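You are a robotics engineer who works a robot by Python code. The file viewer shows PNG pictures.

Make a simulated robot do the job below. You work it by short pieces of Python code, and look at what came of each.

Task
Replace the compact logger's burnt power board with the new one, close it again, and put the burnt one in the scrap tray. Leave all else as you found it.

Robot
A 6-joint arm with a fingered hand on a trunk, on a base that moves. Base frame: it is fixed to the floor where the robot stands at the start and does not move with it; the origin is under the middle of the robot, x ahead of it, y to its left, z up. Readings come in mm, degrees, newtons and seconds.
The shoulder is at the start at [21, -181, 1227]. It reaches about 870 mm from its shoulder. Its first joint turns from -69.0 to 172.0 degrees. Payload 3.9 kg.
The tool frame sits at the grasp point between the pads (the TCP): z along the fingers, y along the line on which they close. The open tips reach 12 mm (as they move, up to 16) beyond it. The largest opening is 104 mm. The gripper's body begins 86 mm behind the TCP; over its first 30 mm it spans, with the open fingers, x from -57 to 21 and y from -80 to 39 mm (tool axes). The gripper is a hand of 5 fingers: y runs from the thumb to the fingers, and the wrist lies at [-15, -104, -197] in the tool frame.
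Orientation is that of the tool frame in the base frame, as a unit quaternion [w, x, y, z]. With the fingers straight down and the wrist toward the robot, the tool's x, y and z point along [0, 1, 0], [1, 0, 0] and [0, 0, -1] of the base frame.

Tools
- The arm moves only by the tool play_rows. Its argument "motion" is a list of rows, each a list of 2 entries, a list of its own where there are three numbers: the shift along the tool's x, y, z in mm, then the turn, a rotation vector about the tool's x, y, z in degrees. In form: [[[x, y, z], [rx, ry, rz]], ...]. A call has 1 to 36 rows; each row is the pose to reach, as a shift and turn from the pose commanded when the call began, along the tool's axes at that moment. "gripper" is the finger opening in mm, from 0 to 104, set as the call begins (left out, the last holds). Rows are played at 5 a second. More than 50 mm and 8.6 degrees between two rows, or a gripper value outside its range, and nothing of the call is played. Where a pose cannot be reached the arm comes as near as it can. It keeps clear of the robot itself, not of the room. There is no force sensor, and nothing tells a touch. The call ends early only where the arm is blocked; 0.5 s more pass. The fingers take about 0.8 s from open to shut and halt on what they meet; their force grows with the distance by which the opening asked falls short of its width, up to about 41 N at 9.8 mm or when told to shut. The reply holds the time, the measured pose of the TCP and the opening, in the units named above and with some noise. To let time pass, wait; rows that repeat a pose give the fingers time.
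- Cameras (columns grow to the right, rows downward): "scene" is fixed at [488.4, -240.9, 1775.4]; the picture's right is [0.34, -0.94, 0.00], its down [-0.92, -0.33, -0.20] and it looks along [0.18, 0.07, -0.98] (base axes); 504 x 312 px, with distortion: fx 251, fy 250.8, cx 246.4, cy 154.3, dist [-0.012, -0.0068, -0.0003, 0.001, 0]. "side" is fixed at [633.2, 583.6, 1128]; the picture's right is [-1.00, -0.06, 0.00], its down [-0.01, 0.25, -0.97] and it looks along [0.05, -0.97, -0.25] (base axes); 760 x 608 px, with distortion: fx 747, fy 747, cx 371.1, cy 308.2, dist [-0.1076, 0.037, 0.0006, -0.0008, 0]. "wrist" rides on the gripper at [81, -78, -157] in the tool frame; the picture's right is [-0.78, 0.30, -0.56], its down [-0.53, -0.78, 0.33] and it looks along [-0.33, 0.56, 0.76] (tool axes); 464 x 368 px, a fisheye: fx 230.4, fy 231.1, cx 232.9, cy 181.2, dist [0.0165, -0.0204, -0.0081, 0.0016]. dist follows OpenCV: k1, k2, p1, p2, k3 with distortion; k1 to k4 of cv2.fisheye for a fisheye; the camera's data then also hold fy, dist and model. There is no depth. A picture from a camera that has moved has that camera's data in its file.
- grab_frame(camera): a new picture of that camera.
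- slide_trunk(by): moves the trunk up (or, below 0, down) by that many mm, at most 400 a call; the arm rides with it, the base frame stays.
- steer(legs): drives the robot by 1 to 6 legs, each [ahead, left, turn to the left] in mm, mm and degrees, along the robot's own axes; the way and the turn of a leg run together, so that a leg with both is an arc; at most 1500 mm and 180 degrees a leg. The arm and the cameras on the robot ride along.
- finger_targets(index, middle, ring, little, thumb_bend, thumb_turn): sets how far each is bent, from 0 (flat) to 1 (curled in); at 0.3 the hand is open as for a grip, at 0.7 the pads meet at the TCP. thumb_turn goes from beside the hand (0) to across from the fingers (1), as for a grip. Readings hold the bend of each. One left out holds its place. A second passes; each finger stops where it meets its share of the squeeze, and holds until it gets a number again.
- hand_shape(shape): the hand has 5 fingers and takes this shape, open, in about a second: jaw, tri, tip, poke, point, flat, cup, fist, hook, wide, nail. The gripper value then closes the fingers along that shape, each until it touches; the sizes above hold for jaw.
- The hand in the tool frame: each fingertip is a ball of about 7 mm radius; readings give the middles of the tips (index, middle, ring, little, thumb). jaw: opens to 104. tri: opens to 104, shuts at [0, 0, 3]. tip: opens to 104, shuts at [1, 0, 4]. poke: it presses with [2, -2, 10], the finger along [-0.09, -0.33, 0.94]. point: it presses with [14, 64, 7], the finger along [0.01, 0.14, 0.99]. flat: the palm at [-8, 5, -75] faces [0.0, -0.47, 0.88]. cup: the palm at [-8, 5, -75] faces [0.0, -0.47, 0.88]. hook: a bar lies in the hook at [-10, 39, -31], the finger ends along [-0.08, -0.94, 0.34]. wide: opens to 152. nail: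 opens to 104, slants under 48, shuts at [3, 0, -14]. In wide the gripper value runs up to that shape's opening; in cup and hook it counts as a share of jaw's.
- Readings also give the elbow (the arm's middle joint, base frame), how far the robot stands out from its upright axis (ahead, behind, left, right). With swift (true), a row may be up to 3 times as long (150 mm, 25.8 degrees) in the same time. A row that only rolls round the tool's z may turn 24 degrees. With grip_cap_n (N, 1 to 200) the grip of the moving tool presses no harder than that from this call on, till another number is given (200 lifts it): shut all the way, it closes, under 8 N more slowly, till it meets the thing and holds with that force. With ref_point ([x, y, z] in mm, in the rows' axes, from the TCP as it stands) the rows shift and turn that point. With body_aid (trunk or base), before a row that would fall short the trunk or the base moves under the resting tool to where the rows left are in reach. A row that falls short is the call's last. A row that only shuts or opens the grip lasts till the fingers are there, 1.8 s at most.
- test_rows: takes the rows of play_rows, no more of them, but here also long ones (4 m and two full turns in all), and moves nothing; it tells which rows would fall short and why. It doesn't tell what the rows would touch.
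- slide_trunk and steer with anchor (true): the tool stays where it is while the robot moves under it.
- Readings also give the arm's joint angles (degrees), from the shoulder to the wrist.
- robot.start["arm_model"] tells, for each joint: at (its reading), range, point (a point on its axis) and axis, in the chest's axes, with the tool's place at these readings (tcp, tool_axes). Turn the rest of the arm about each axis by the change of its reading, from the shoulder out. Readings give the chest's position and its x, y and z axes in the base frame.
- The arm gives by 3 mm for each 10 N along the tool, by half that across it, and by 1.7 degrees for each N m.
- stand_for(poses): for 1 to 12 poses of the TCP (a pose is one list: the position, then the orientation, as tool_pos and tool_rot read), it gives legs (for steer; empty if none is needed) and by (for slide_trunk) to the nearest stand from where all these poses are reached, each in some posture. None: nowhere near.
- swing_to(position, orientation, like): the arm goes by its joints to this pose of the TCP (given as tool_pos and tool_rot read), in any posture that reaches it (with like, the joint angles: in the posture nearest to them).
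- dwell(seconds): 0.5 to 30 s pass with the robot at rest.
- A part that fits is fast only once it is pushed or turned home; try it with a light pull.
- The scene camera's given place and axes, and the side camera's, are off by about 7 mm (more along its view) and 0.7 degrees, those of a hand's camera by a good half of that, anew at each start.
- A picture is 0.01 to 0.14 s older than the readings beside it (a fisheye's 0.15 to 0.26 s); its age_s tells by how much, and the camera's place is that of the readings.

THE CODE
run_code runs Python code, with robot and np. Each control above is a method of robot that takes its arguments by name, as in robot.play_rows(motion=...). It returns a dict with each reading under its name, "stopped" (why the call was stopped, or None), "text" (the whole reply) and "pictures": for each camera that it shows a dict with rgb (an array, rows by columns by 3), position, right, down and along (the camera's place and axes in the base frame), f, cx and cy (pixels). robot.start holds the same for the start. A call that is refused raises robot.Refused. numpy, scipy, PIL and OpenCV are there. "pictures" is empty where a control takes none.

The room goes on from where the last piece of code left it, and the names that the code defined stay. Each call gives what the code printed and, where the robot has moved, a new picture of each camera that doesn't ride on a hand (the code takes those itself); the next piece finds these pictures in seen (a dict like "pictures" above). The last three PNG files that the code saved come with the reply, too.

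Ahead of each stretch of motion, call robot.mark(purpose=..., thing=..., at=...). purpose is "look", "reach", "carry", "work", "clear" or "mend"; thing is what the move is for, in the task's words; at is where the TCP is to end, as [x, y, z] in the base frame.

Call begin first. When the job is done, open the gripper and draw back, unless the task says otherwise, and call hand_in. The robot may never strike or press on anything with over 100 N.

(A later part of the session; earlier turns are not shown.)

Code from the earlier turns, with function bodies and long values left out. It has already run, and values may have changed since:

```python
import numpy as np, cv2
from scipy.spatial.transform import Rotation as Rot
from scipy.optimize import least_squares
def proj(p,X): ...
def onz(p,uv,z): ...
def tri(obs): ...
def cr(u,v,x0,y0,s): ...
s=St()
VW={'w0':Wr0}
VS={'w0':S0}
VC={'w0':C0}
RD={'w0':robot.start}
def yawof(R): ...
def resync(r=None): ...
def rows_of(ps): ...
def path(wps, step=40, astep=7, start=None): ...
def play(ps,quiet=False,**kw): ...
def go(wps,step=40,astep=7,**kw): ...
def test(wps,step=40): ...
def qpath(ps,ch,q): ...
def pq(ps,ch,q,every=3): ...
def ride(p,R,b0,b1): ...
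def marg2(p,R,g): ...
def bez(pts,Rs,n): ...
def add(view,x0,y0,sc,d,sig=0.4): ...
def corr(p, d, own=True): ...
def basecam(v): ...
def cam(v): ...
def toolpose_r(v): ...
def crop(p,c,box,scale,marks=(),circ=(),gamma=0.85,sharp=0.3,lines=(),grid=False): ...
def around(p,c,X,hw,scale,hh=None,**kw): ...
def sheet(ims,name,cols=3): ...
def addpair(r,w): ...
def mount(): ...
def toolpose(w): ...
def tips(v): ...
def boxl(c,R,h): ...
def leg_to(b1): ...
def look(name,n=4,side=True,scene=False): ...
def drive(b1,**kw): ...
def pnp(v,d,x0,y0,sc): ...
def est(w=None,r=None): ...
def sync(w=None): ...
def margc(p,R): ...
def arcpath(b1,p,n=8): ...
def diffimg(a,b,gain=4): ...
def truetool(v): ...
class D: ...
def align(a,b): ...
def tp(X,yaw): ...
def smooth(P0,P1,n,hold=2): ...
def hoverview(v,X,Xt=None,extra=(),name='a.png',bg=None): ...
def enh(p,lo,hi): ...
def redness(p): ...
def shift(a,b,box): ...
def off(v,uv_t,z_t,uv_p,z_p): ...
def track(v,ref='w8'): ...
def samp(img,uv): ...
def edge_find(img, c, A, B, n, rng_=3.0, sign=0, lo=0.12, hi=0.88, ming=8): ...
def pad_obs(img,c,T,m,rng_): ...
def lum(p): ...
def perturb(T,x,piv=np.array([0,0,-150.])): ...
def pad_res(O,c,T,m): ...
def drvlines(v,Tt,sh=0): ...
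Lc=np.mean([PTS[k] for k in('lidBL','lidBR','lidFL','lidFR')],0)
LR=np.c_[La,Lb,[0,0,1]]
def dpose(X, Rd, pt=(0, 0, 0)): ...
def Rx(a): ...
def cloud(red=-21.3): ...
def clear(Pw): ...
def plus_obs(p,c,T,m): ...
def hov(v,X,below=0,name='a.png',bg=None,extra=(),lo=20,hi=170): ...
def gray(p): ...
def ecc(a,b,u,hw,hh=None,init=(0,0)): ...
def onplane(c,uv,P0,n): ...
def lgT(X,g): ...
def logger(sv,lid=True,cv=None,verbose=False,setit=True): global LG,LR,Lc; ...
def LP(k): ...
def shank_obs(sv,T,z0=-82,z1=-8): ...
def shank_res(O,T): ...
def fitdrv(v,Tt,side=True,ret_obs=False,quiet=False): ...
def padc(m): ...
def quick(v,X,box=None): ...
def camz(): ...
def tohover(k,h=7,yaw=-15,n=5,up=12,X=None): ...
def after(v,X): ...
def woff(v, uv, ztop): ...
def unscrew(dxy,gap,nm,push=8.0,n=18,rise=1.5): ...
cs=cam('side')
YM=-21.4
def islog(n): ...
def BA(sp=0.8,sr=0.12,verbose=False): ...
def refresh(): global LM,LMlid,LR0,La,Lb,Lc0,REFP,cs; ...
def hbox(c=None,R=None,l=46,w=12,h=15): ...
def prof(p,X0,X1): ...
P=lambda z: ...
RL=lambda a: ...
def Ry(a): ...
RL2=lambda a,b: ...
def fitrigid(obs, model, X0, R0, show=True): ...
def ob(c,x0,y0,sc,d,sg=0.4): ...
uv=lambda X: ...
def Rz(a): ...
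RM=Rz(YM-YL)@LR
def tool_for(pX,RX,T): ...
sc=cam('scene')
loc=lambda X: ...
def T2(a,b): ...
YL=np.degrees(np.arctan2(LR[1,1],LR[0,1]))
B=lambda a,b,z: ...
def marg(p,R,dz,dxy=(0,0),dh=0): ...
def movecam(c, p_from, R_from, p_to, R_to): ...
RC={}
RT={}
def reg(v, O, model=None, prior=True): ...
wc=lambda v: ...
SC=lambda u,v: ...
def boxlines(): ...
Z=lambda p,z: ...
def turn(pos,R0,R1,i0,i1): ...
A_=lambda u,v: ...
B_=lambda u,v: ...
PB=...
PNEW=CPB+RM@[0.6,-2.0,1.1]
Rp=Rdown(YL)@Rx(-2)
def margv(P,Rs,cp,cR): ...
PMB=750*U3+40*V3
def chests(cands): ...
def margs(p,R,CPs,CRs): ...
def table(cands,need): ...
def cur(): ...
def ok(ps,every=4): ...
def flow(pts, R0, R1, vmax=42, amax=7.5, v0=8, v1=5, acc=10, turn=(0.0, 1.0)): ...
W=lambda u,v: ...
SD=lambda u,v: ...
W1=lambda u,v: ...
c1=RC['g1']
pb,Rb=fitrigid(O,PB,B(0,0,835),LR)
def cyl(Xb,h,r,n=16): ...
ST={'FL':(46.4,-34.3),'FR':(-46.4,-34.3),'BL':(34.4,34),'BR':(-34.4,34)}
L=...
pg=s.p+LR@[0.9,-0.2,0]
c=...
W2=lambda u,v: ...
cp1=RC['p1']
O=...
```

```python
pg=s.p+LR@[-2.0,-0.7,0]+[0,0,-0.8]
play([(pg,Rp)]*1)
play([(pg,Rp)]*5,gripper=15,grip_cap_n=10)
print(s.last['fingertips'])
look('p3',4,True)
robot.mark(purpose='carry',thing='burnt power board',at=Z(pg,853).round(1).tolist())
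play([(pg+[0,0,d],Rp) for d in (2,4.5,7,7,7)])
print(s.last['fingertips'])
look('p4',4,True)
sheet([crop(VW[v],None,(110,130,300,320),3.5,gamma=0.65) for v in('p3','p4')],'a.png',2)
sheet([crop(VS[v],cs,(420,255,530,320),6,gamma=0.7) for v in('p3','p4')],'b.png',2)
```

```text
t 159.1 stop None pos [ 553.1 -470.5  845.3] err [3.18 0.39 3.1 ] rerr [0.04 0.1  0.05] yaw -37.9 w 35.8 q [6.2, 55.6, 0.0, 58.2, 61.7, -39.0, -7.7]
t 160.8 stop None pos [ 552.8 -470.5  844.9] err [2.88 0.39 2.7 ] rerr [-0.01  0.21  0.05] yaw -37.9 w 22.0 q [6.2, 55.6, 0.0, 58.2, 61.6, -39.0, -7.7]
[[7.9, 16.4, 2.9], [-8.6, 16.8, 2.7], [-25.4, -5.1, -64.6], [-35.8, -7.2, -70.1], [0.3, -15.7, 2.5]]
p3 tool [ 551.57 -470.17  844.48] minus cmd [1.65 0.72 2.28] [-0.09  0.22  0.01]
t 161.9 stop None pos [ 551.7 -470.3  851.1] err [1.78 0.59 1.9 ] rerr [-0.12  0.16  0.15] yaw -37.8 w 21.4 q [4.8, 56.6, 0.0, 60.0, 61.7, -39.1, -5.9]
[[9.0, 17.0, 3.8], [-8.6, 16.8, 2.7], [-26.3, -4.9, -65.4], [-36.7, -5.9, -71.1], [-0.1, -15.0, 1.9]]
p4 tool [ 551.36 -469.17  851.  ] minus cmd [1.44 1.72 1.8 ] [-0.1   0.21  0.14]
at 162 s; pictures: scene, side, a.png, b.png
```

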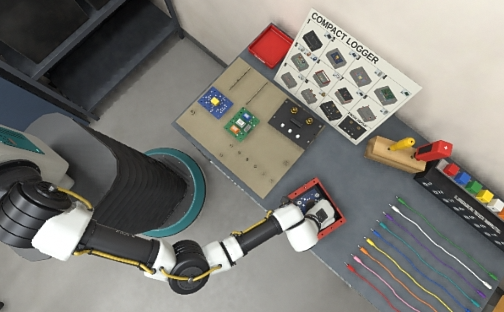

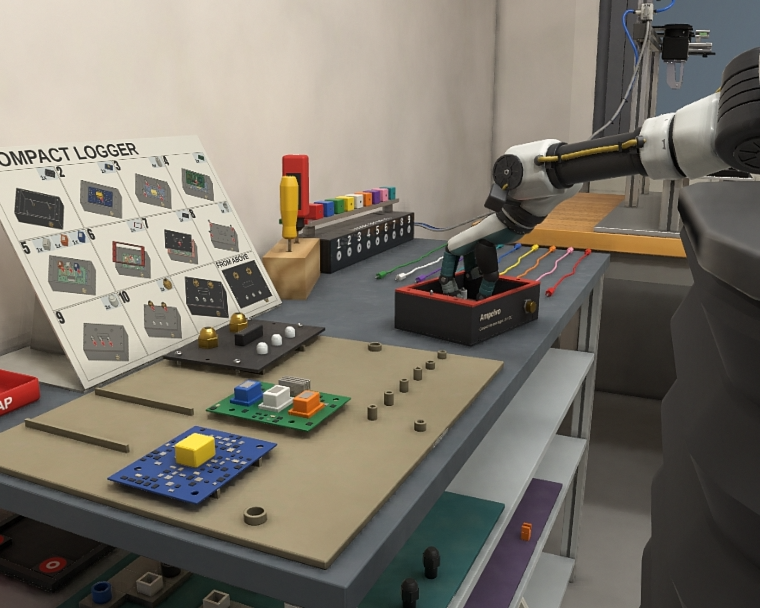

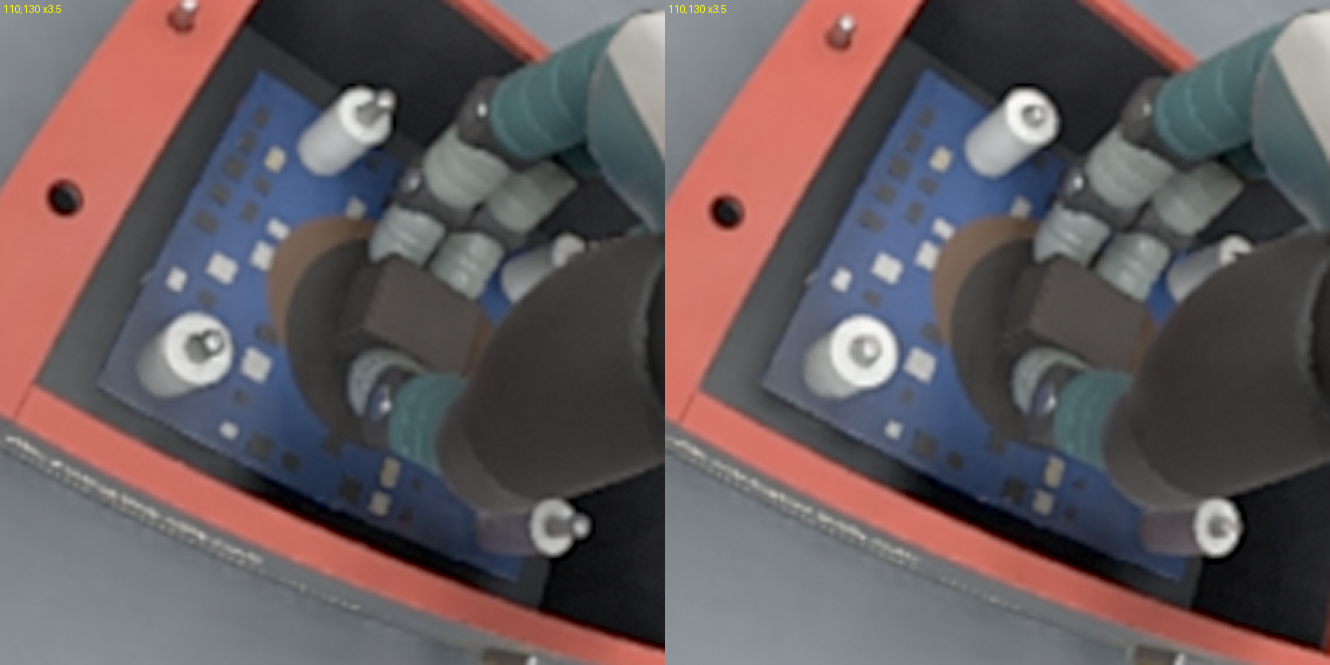

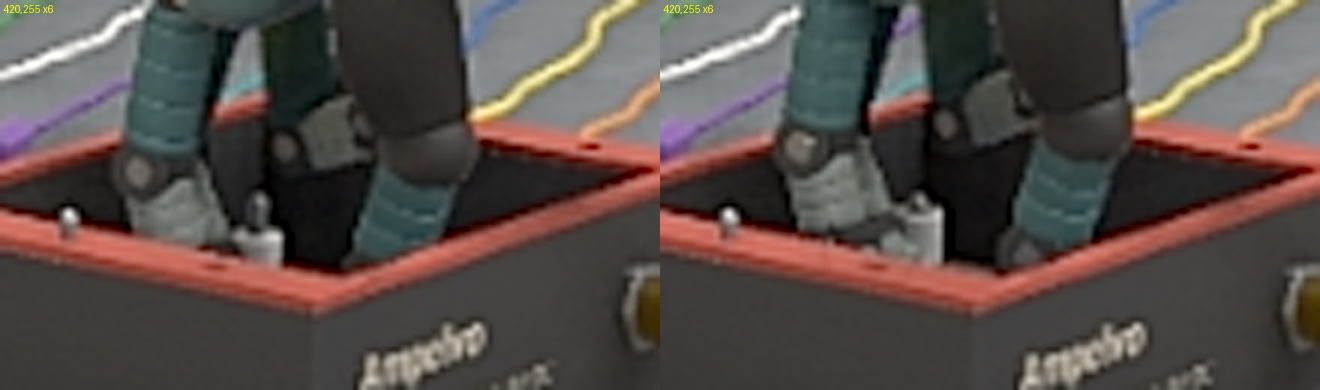

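```python
robot.mark(purpose='carry',thing='burnt power board',at=Z(pg,886).round(1).tolist())
play([(pg+[0,0,d],Rp) for d in (11,16,21,26,30,33,36,39,42,42,42)])
print(s.last['fingertips'])
look('p5',4,True)
sheet([crop(VW[v],None,(110,130,300,320),3.5,gamma=0.65) for v in('p4','p5')],'a.png',2)
crop(VS['p5'],cs,(390,240,550,330),8,gamma=0.7).save('b.png')
```

```text
t 164.5 stop None pos [ 551.4 -472.6  886.9] err [ 1.48 -1.71  2.7 ] rerr [0.04 0.1  0.05] yaw -37.9 w 20.9 q [-0.9, 62.6, 0.0, 67.1, 63.7, -39.5, 1.3]
[[9.0, 17.0, 3.8], [-8.6, 16.8, 2.7], [-26.3, -4.9, -65.4], [-36.7, -5.9, -71.1], [0.2, -15.0, 3.1]]
p5 tool [ 550.81 -471.7   887.04] minus cmd [ 0.89 -0.8   2.84] [-0.17  0.2   0.05]
at 164 s; pictures: scene, side, a.png, b.png
```

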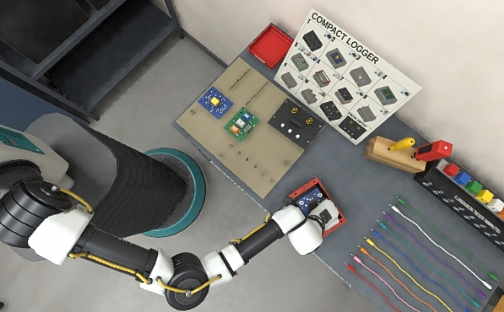

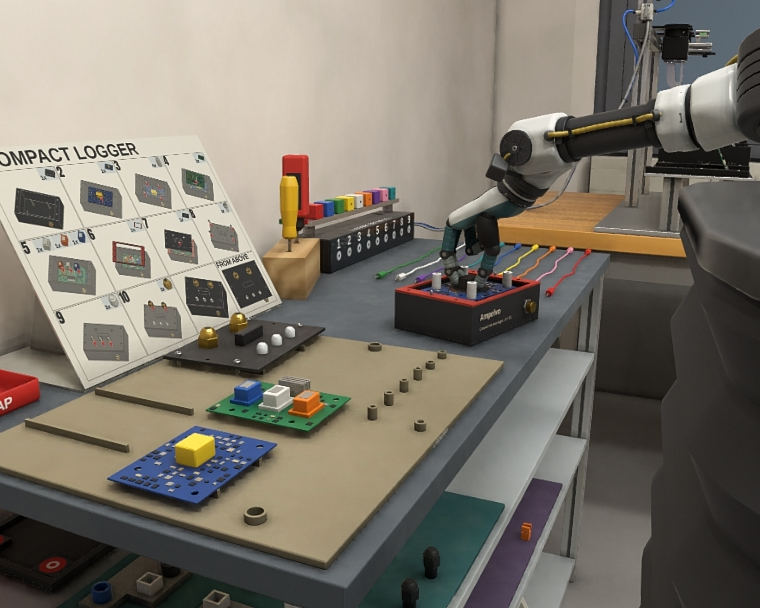

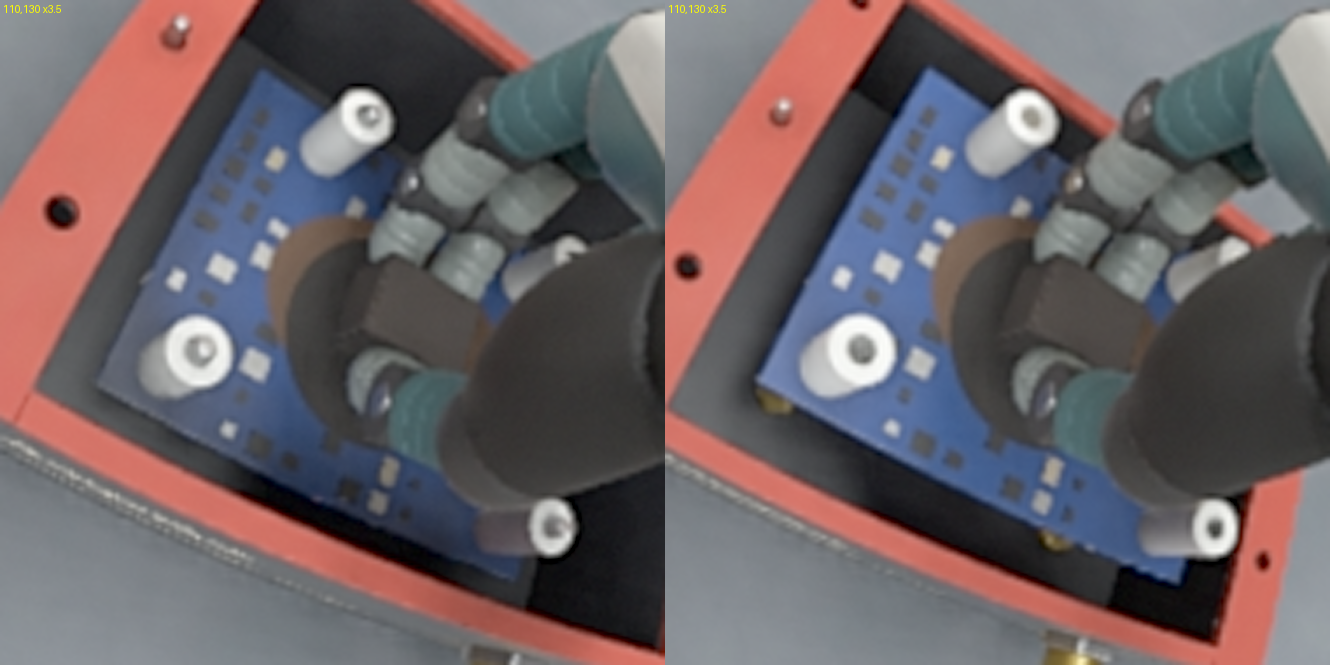

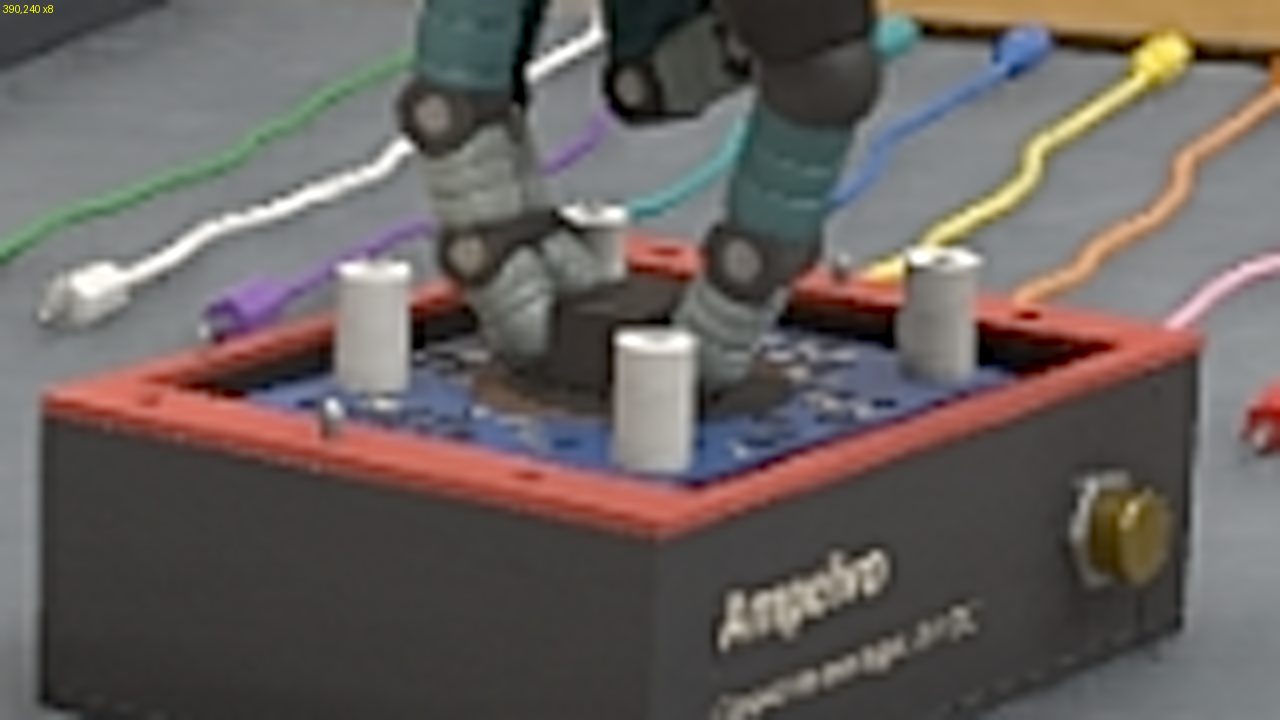

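```python
Rpm=Rz(YM-YL)@Rp
pm=Z(PMB,848.5)
p0=s.p.copy()
up=[(p0+[0,0,d],Rp) for d in (5,12,21)]
p1=p0+[0,0,21]
ps=up+flow([p1,p1+[0,0,22],p1+[30,40,22],pm+[-15,-20,70],pm+[0,0,35],pm],Rp,Rpm,vmax=30,v0=9,v1=5,acc=5,turn=(0.1,0.85))
print(len(ps),[(loc(p)[:2].tolist(),round(p[2])) for p,R in ps[:12]])
if ok(ps):
    robot.mark(purpose='carry',thing='burnt power board',at=Z(pm,842).round(1).tolist())
    play(ps+[ps[-1]])
    print(s.last['fingertips'])
    look('p6',4,True,True)
    around(VS['p6'],cs,PMB+[0,0,25],95,7,55,gamma=0.8).save('a.png')
    around(VC['p6'],cam('scene'),Lc+[0,0,-25],32,18,32,gamma=0.5).save('c.png')
```

```text
18 [([-0.6, -1.4], 889), ([-0.6, -1.4], 896), ([-0.6, -1.4], 905), ([5.5, -1.6], 914), ([21.2, -2.2], 919), ([42.6, -3.2], 921), ([69.1, -4.6], 921), ([98.8, -6.1], 919), ([128.6, -7.7], 917), ([158.2, -9.3], 913), ([187.5, -10.9], 908), ([214.2, -12.3], 902)]
min margin 48 end q [  5.  32.  91.  28. -57.   7.] max dq 6.0 every row is in reach
t 169.2 stop None pos [ 712.6 -241.7  850.6] err [ 1.05 -1.36  2.1 ] rerr [-0.24  0.23  0.21] yaw -21.2 w 20.9 q [4.9, 32.0, 0.0, 92.0, 27.4, -57.6, 6.9]
[[9.0, 17.0, 3.8], [-8.6, 16.8, 2.7], [-26.3, -4.9, -65.4], [-36.7, -5.9, -71.1], [0.8, -15.4, 2.6]]
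p6 tool [ 711.91 -240.82  850.26] minus cmd [ 0.36 -0.48  1.76] [-0.24  0.19  0.08]
crop 249 294 7
crop 282 176 18
at 169 s; pictures: scene, side, a.png, c.png
```

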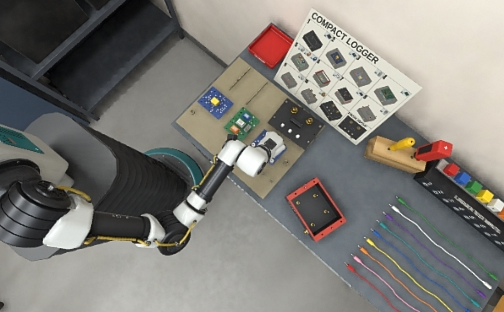

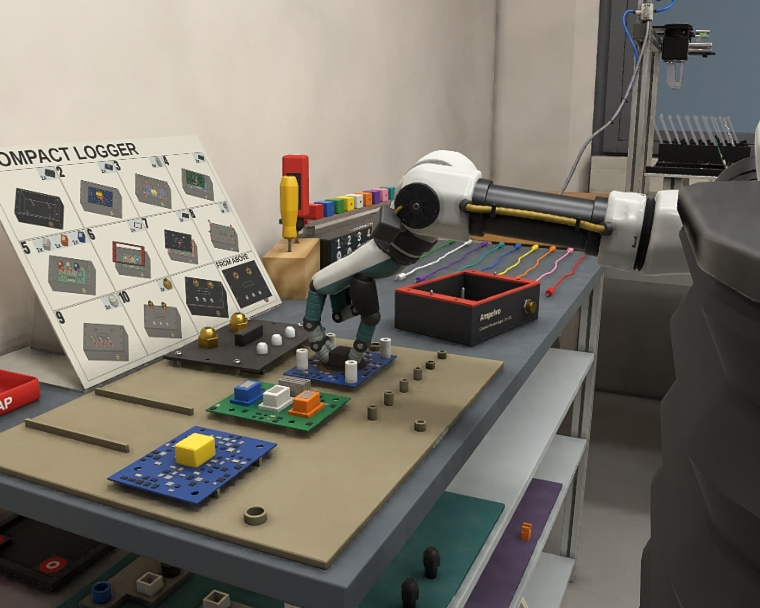

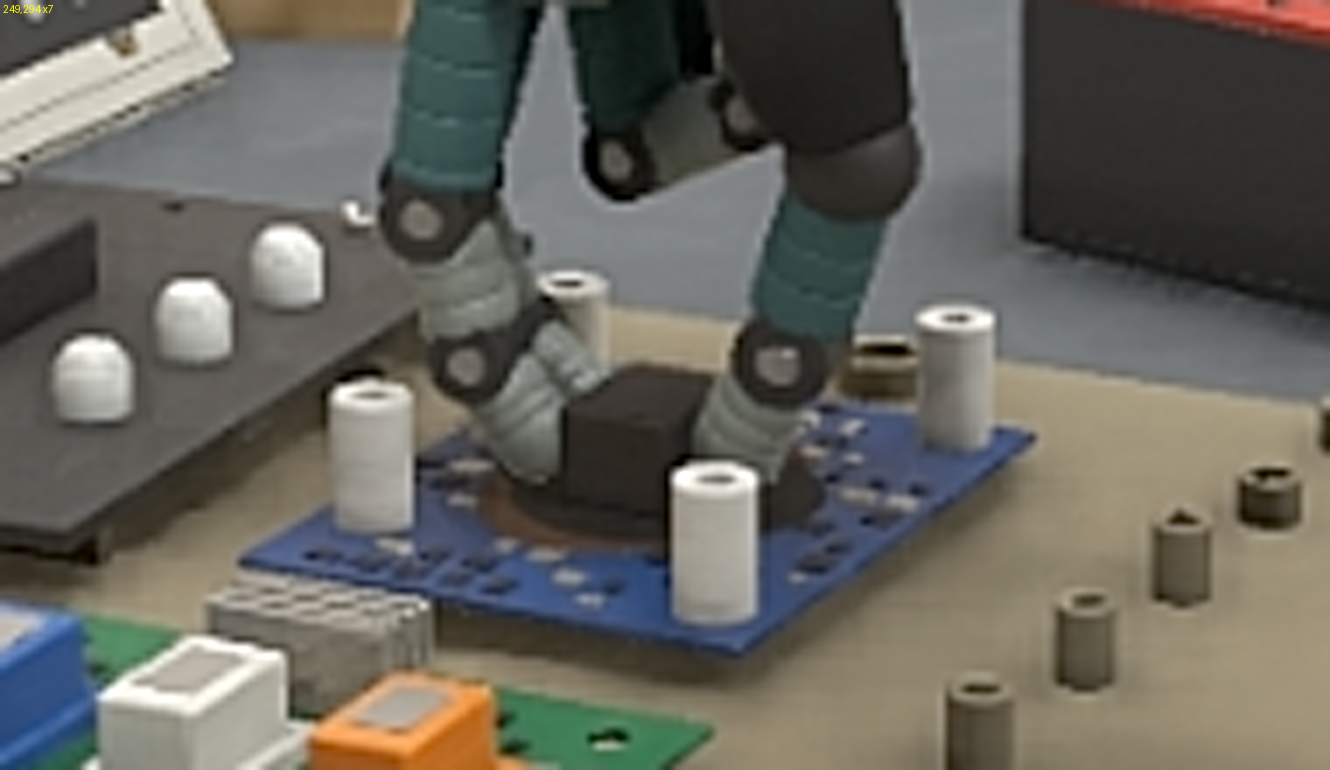

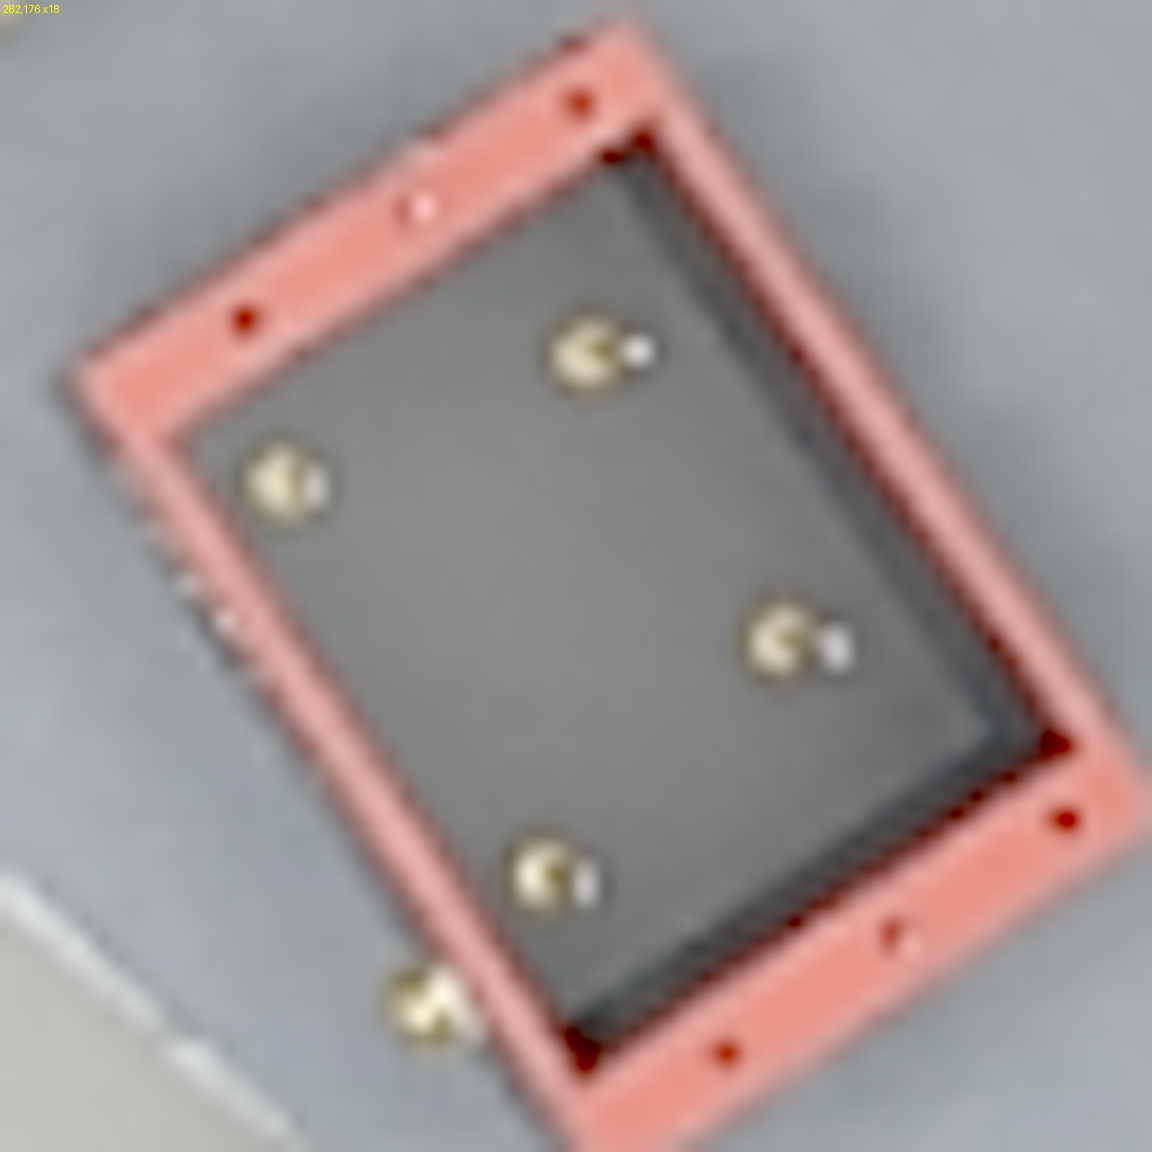

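```python
p0=s.p.copy()
robot.mark(purpose='carry',thing='burnt power board',at=Z(p0,841).round(1).tolist())
play([(p0-[0,0,d],Rpm) for d in (3.5,6.5,8.5,9.6,9.6)])
p1=s.p.copy()
pe=PNEW+[0,0,40]
robot.mark(purpose='clear',thing='burnt power board',at=(p1+[0,0,35]).round(1).tolist())
play([(p1,Rpm),(p1+[0,0,3],Rpm),(p1+[0,0,14],Rpm),(p1+[0,0,30],Rpm)],gripper=36)
look('p7',3,True)
p2=s.p.copy()
ps=flow([p2,p2+[0,0,30],p2+[25,50,35],pe+[-20,-50,30],pe+[0,0,20],pe],Rpm,Rpm,v0=14,v1=8)
if ok(ps+[(PNEW+[0,0,11],Rpm)]):
    robot.mark(purpose='reach',thing='new power board',at=(PNEW+[0,0,12]).round(1).tolist())
    play(ps+[ps[-1]]*2)
    print(s.last['fingertips'])
    look('q1',4,True,True)
    around(VS['q1'],cs,PNEW+[0,0,25],110,6,70,gamma=0.8).save('a.png')
    crop(VW['q1'],None,(85,105,325,335),5,gamma=0.8).save('b.png')
    around(VS['p7'],cs,PMB+[0,0,25],95,7,55,gamma=0.8).save('c.png')
```

```text
t 170.7 stop None pos [ 712.5 -240.8  842.8] err [ 0.95 -0.46  3.9 ] rerr [-0.21 -0.02  0.11] yaw -21.3 w 19.1 q [4.9, 31.4, 0.0, 90.9, 27.0, -56.5, 6.2]
t 172.7 stop None pos [ 712.3 -240.   870.6] err [0.75 0.34 1.7 ] rerr [-0.24  0.23  0.05] yaw -21.3 w 35.9 q [4.7, 33.8, 0.0, 95.4, 28.0, -60.3, 8.9]
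p7 tool [ 712.41 -239.8   870.81] minus cmd [0.86 0.54 1.91] [-0.23  0.21  0.06]
min margin 7 end q [ 10. -15.  94. -18. -64.   4.] max dq 9.0 would fall short: row 8, 9, 10, 11 (row 8: the arm would meet the robot's body; short by 19.0 mm and 0.0 degrees; no clear posture reaches the last pose from he
at 173 s; pictures: scene, side
```

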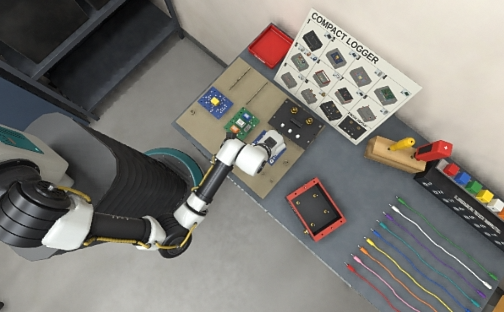

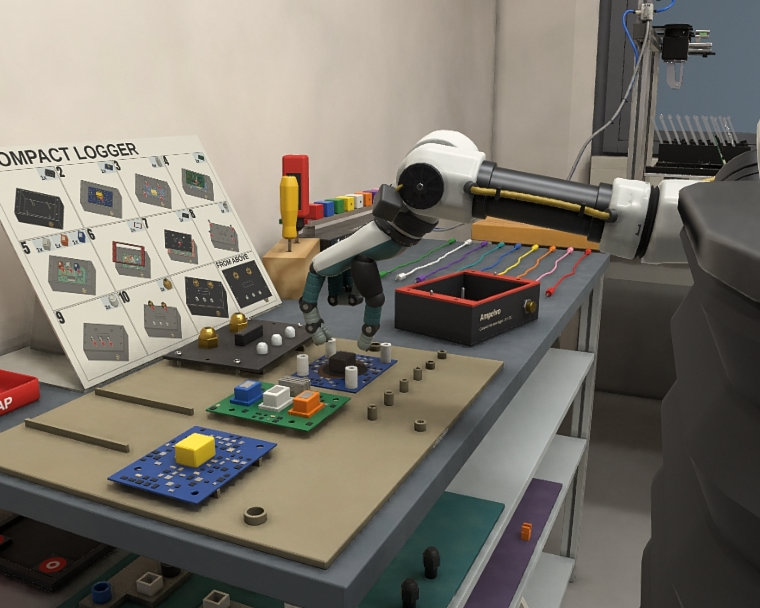

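```python
print(robot.test_rows(motion=rows_of(ps+[(PNEW+[0,0,11],Rpm)]))['text'][:600])
r=s.last; bx,by,bh=r['robot x, y, heading']; print(bx,by,bh); BC=np.array([bx,by,0.])
def equiv(p,R,base,dz=0):
    # pose that the arm has now if the robot stood at base with the trunk dz higher
    bx,by,bh=s.last['robot x, y, heading']; M=Rz(bh-base[2])
    return M@(p-[base[0],base[1],dz])+[bx,by,0],M@R
for dh in (8,12,16,20,25):
    out=[]
    for z in (70,11):
        pe_,Re_=equiv(PNEW+[0,0,z],Rpm,[bx,by,bh+dh])
        t=robot.test_rows(motion=rows_of(path([(Z(s.p,910),None),(Z(pe_,910),Re_),(pe_,Re_)],80,15)))['text']; out.append(t[:70].split('\n')[0])
    print(dh,out,marg(pe_,Re_,0)[1].round(0) if False else '')
```

```text
would fall short: row 8, 9, 10, 11 (row 8: the arm would meet the robot's body; short by 19.0 mm and 0.0 degrees; no clear posture reaches the last pose from here; it does with the base 0.0 mm ahead and 100.0 to the left; it does with the tool turned by [14.0, 6.0, 0.0] degrees about the base axes; with body_aid the robot looks for a place from which the rows are in reach)
fingertips at the last pose, as now bent (base frame): [[839.0, 16.0, 846.0], [833.0, 1.0, 846.0], [795.0, -2.0, 905.0], [790.0, -12.0, 911.0], [787.0, 27.0, 846.0]]
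376.7 306.8 -16.4
8 ['every row is in reach', "would fall short: row 5 (row 5: the arm would meet the robot's body; s"] 
12 ['every row is in reach', "would fall short: row 5 (row 5: the arm would meet the robot's body; s"] 
16 ['every row is in reach', 'every row is in reach'] 
20 ['every row is in reach', 'every row is in reach'] 
25 ['every row is in reach', 'every row is in reach']
at 173 s; pictures: scene, side
```

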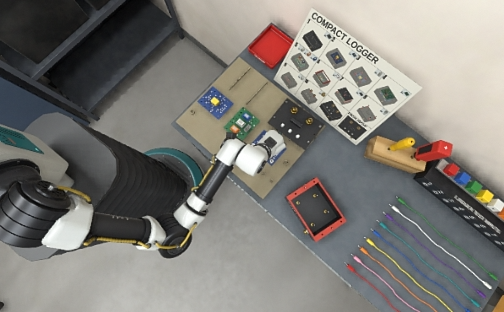

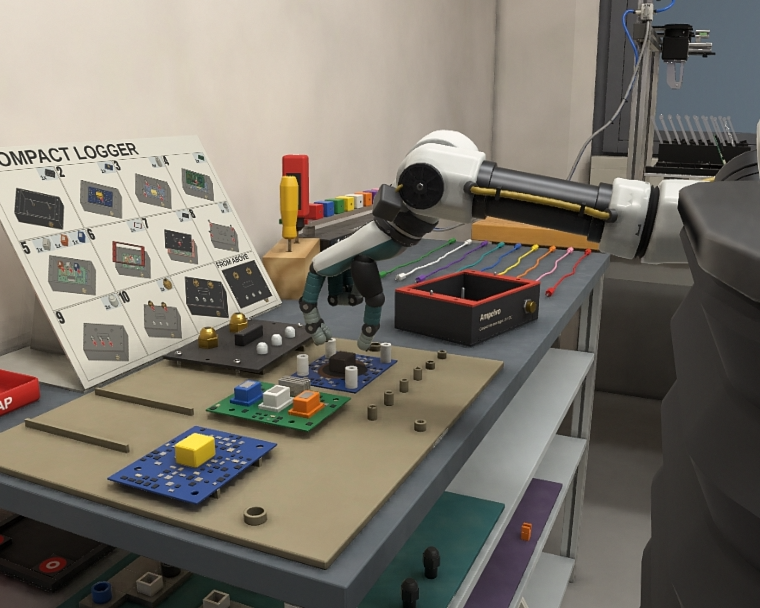

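```python
BN=[bx,by,bh+22]
pe_,Re_=equiv(PNEW+[0,0,48],Rpm,BN); print(pe_,yawof(Re_))
p2=s.p.copy()
ps=flow([p2,p2+[0,0,22],pe_+[0,0,6],pe_],Rpm,Re_,v0=14,v1=14)
if ok(ps):
    robot.mark(purpose='reach',thing='new power board',at=(PNEW+[0,0,12]).round(1).tolist())
    play(ps)
    drive(BN)
    print(s.last['fingertips'])
    look('q1',5,True,True)
    around(VS['q1'],cs,PNEW+[0,0,25],110,6,70,gamma=0.8).save('a.png')
    crop(VW['q1'],None,(85,105,325,335),5,gamma=0.8).save('b.png')
    around(VS['p7'],cs,PMB+[0,0,25],95,7,55,gamma=0.8).save('c.png')
```

```text
[ 672.82 -125.53  886.64] -43.4
min margin 28 end q [ -5.  13. 116.  -7. -76.  32.] max dq 9.0 every row is in reach
t 175.1 stop None pos [ 672.4 -126.1  887. ] err [-0.42 -0.57  0.36] rerr [-0.31 -0.14  0.32] yaw -43.1 w 35.9 q [-5.2, 12.6, 0.0, 116.1, -7.4, -76.2, 31.2]
leg [0.0, 0.0, 22.0]
t 176.7 stop None pos [813.   21.1 887. ] err [2.28 0.6  0.36] rerr [-0.25 -0.18  0.28] yaw -20.6 w 35.9 q [-5.2, 12.5, 0.0, 116.1, -7.4, -76.2, 31.2]
[371.7, 306.6, 6.1] [343.6, 299.7, 1310.0] None
[[8.1, 24.7, 4.0], [-8.6, 25.7, 4.1], [-25.2, -6.8, -55.9], [-35.9, -8.2, -62.3], [-0.1, -27.1, 3.4]]
q1 tool [813.86  22.87 886.82] minus cmd [3.14 2.37 0.18] [-0.22 -0.18  0.23]
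crop 84 362 6
crop 249 294 7
at 177 s; pictures: scene, side, a.png, b.png, c.png
```

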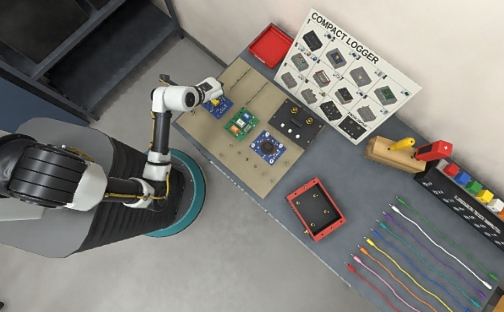

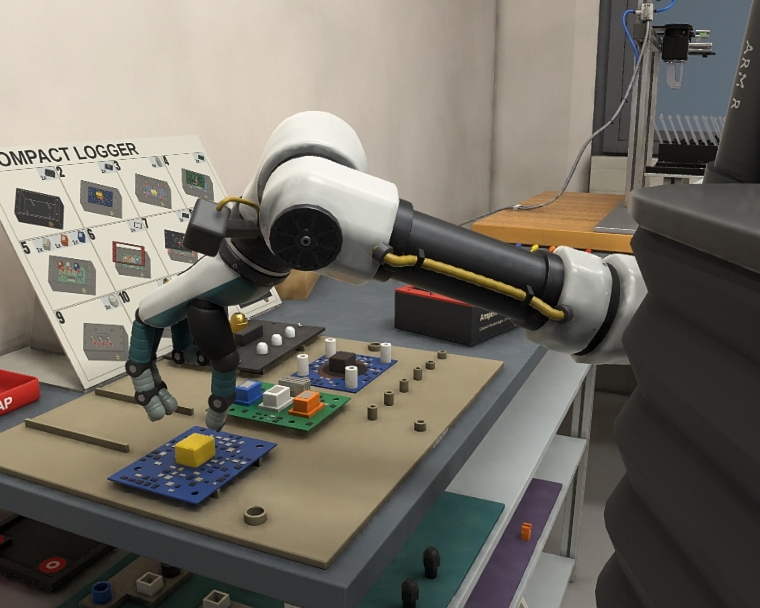

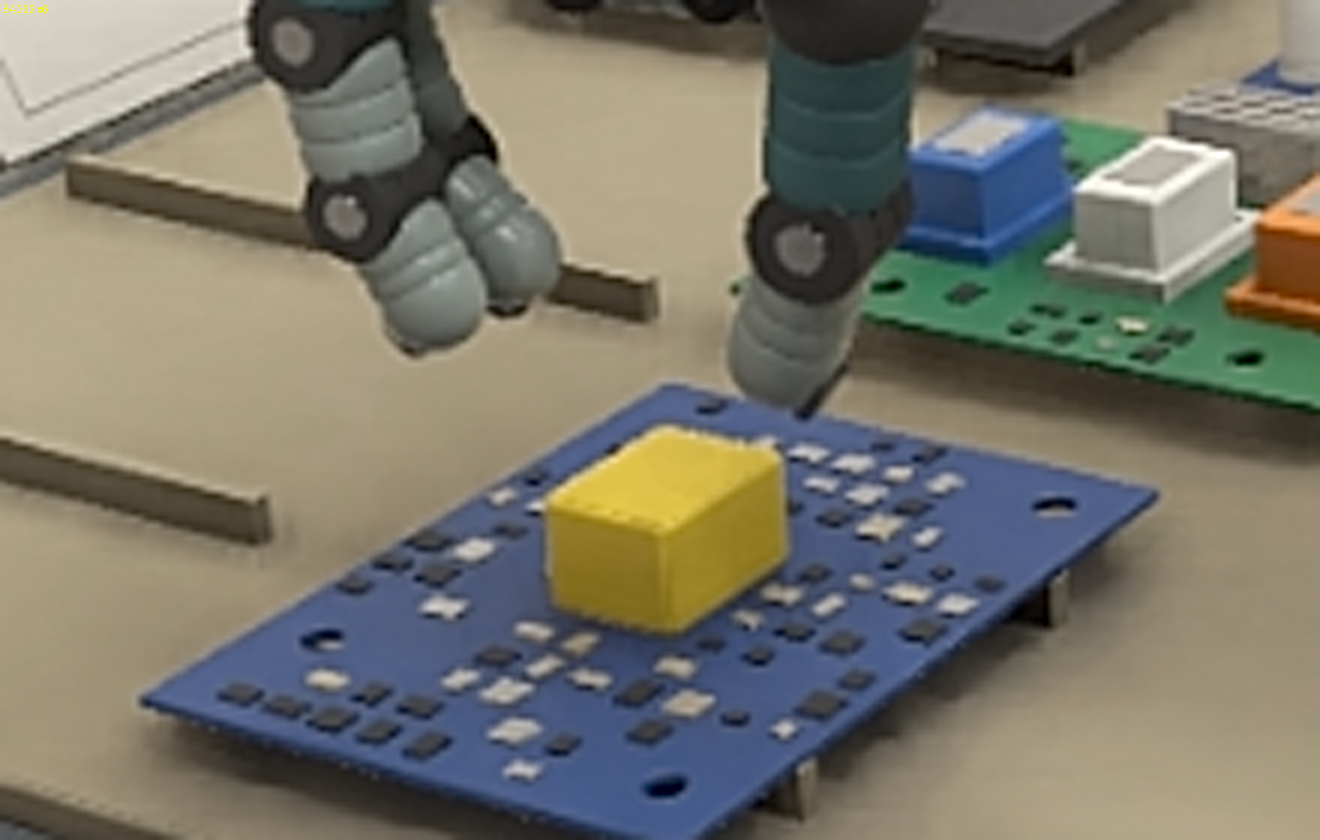

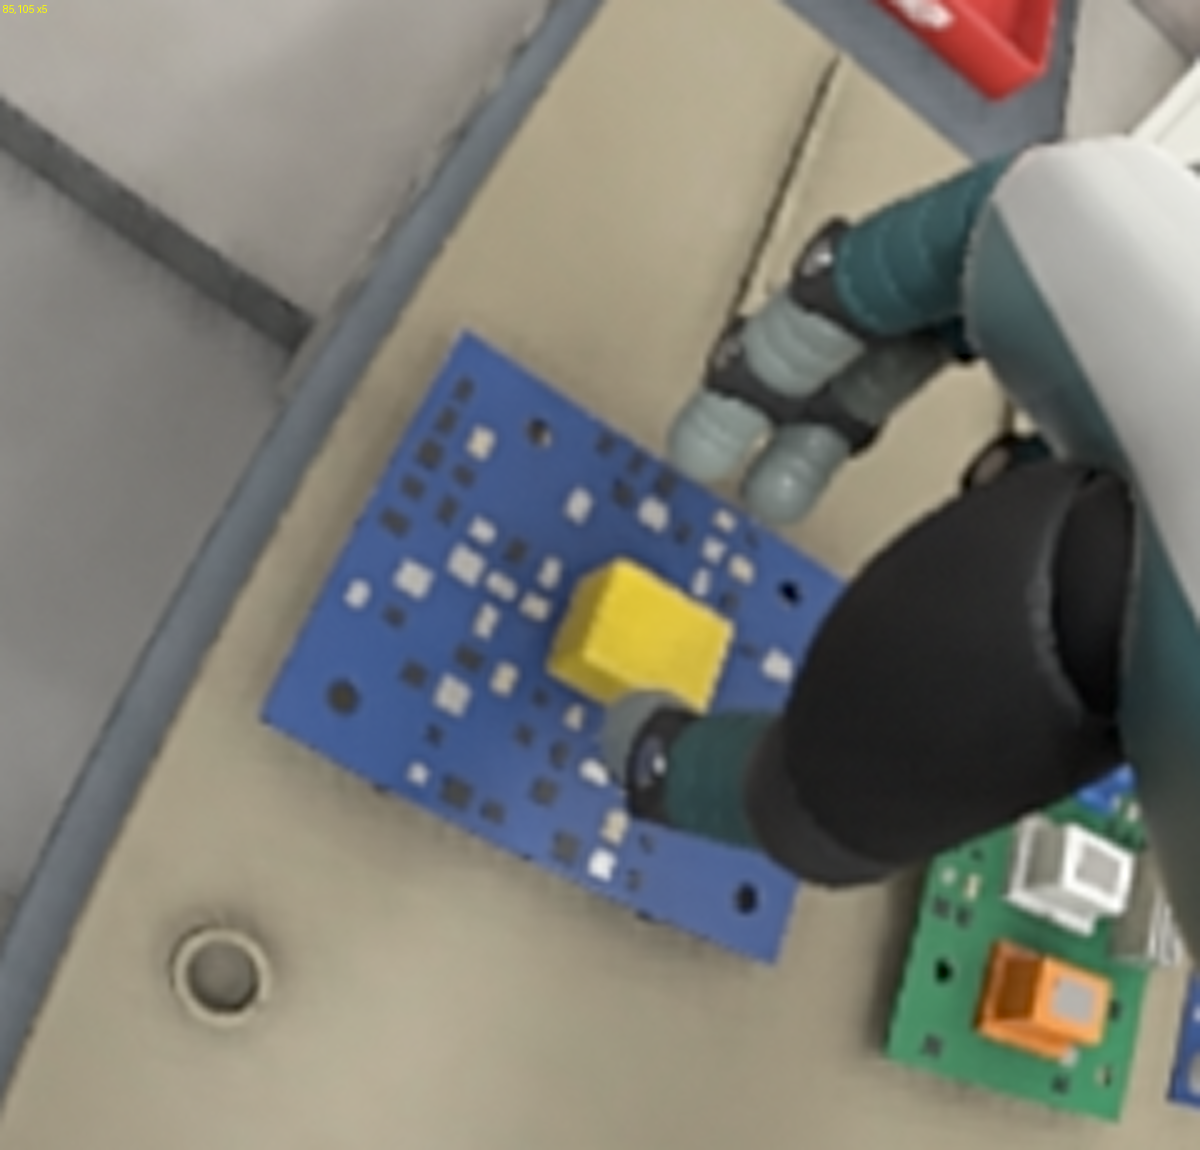

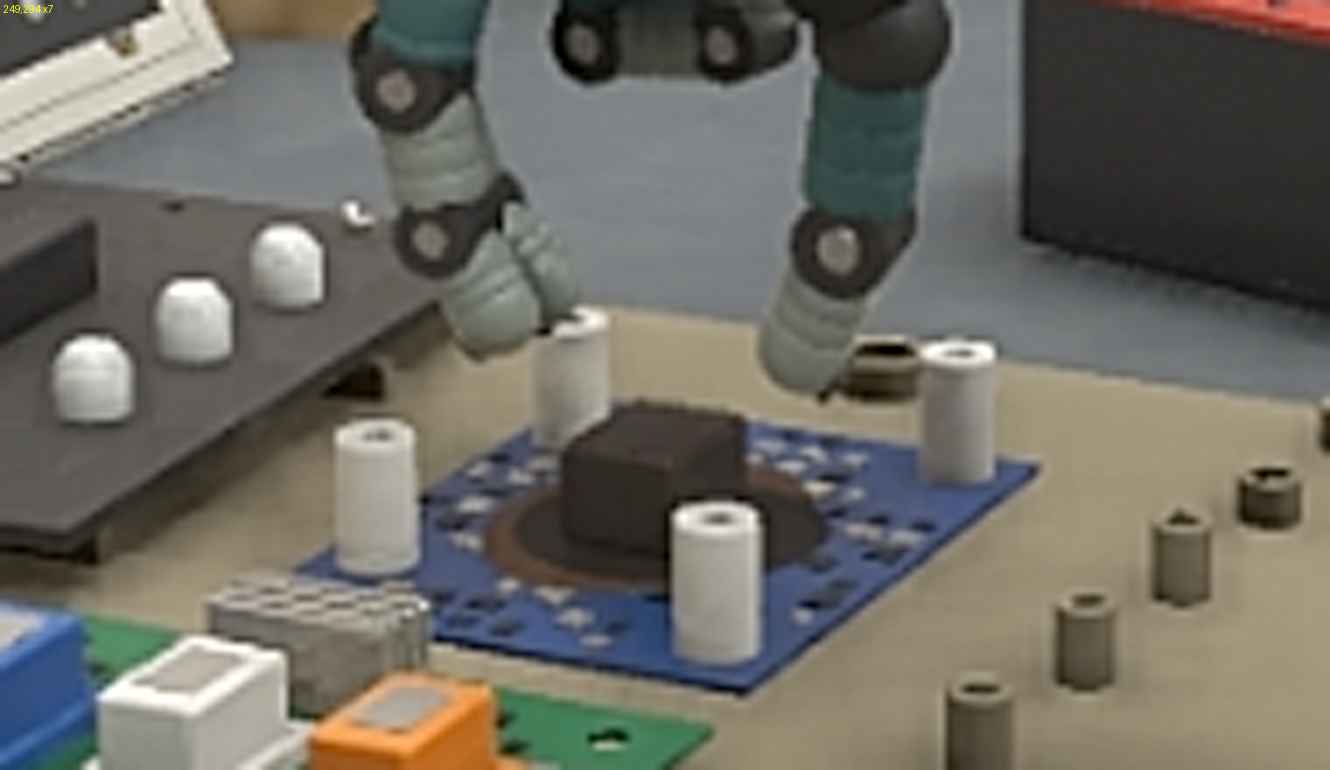

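```python
def fitflat(O,model,X0,R0,zs=1.0,ts=0.3,show=True):
    def res(x):
        R=Rot.from_rotvec(x[3:]).as_matrix()@R0; p=X0+x[:3]
        e=np.concatenate([(proj(c,p+R@np.array(model[k],float))[0]-uv)/sg for c,k,uv,sg in O])
        return np.concatenate([e,[x[2]/zs],np.degrees(x[3:5])/ts])
    r=least_squares(res,np.zeros(6),loss='soft_l1'); R=Rot.from_rotvec(r.x[3:]).as_matrix()@R0; p=X0+r.x[:3]
    if show: print('pos',p.round(1),'rot',np.degrees(r.x[3:]).round(2),'res',{o[1]:(e*o[3]).round(1).tolist() for o,e in zip(O,r.fun[:-3].reshape(-1,2))})
    return p,R
O=ob(wc('q1'),85,105,5,{'BL':(464,328),'FL':(261,718),'FR':(774,967),'hBL':(539,432),'hFL':(343,697),'hFR':(746,899),'hBR':(790,593),'tBL':(620,557),'tBR':(735,630)})
pn,Rn=fitflat(O,PB,PNEW,RM)
tp,tR=toolpose('q1'); print('tool in board',((tp-pn)@Rn).round(1),'yaw diff',yawof(tR)-np.degrees(np.arctan2(Rn[1,1],Rn[0,1])))
dyaw=np.degrees(np.arctan2(Rn[1,1],Rn[0,1]))-yawof(tR)
pg=s.p+(pn+Rn@[0.3,0.3,12.4]-tp); Rq_=Rz(dyaw)@s.R; print(pg)
p0=s.p.copy()
ps=[(Z(0.3*p0+0.7*pg,876),Rq_),(Z(pg,864),Rq_),(Z(pg,pg[2]+4),Rq_),(pg,Rq_),(pg,Rq_)]
if ok(ps):
    robot.mark(purpose='reach',thing='new power board',at=pg.round(1).tolist())
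    play(ps)
    look('q2',4,True)
    sheet([crop(VW[v],None,(110,130,300,320),3.5,gamma=0.75) for v in('p2','q2')],'a.png',2)
    around(VS['q2'],cs,PNEW+[0,0,15],70,9,45,gamma=0.8).save('b.png')
```

```text
pos [811.5  13.5 836.9] rot [ 0.11 -0.11 -0.37] res {'BL': [0.1, -0.1], 'FL': [-0.7, -0.1], 'FR': [0.5, -0.1], 'hBL': [-0.2, 0.1], 'hFL': [-0.0, 0.0], 'hFR': [0.1, 0.0], 'hBR': [0.1, 0.2], 'tBL': [0.5, 0.3], 'tBR': [-0.4, -0.8]}
tool in board [ 9.7 -1.2 49.9] yaw diff 0.9752693463638984
[808.7   11.31 849.15]
min margin 30 end q [ -8.  14. 110.  -7. -69.  35.] max dq 3.0 every row is in reach
t 177.8 stop None pos [812.8  13.7 850.7] err [4.1  2.39 1.55] rerr [-0.17 -0.28  0.27] yaw -21.6 w 35.9 q [-7.1, 13.0, 0.0, 110.6, -8.2, -69.3, 33.8]
q2 tool [812.    13.56 851.86] minus cmd [3.3  2.24 2.71] [-0.2  -0.28  0.3 ]
crop 125 398 9
at 178 s; pictures: scene, side, a.png, b.png
```

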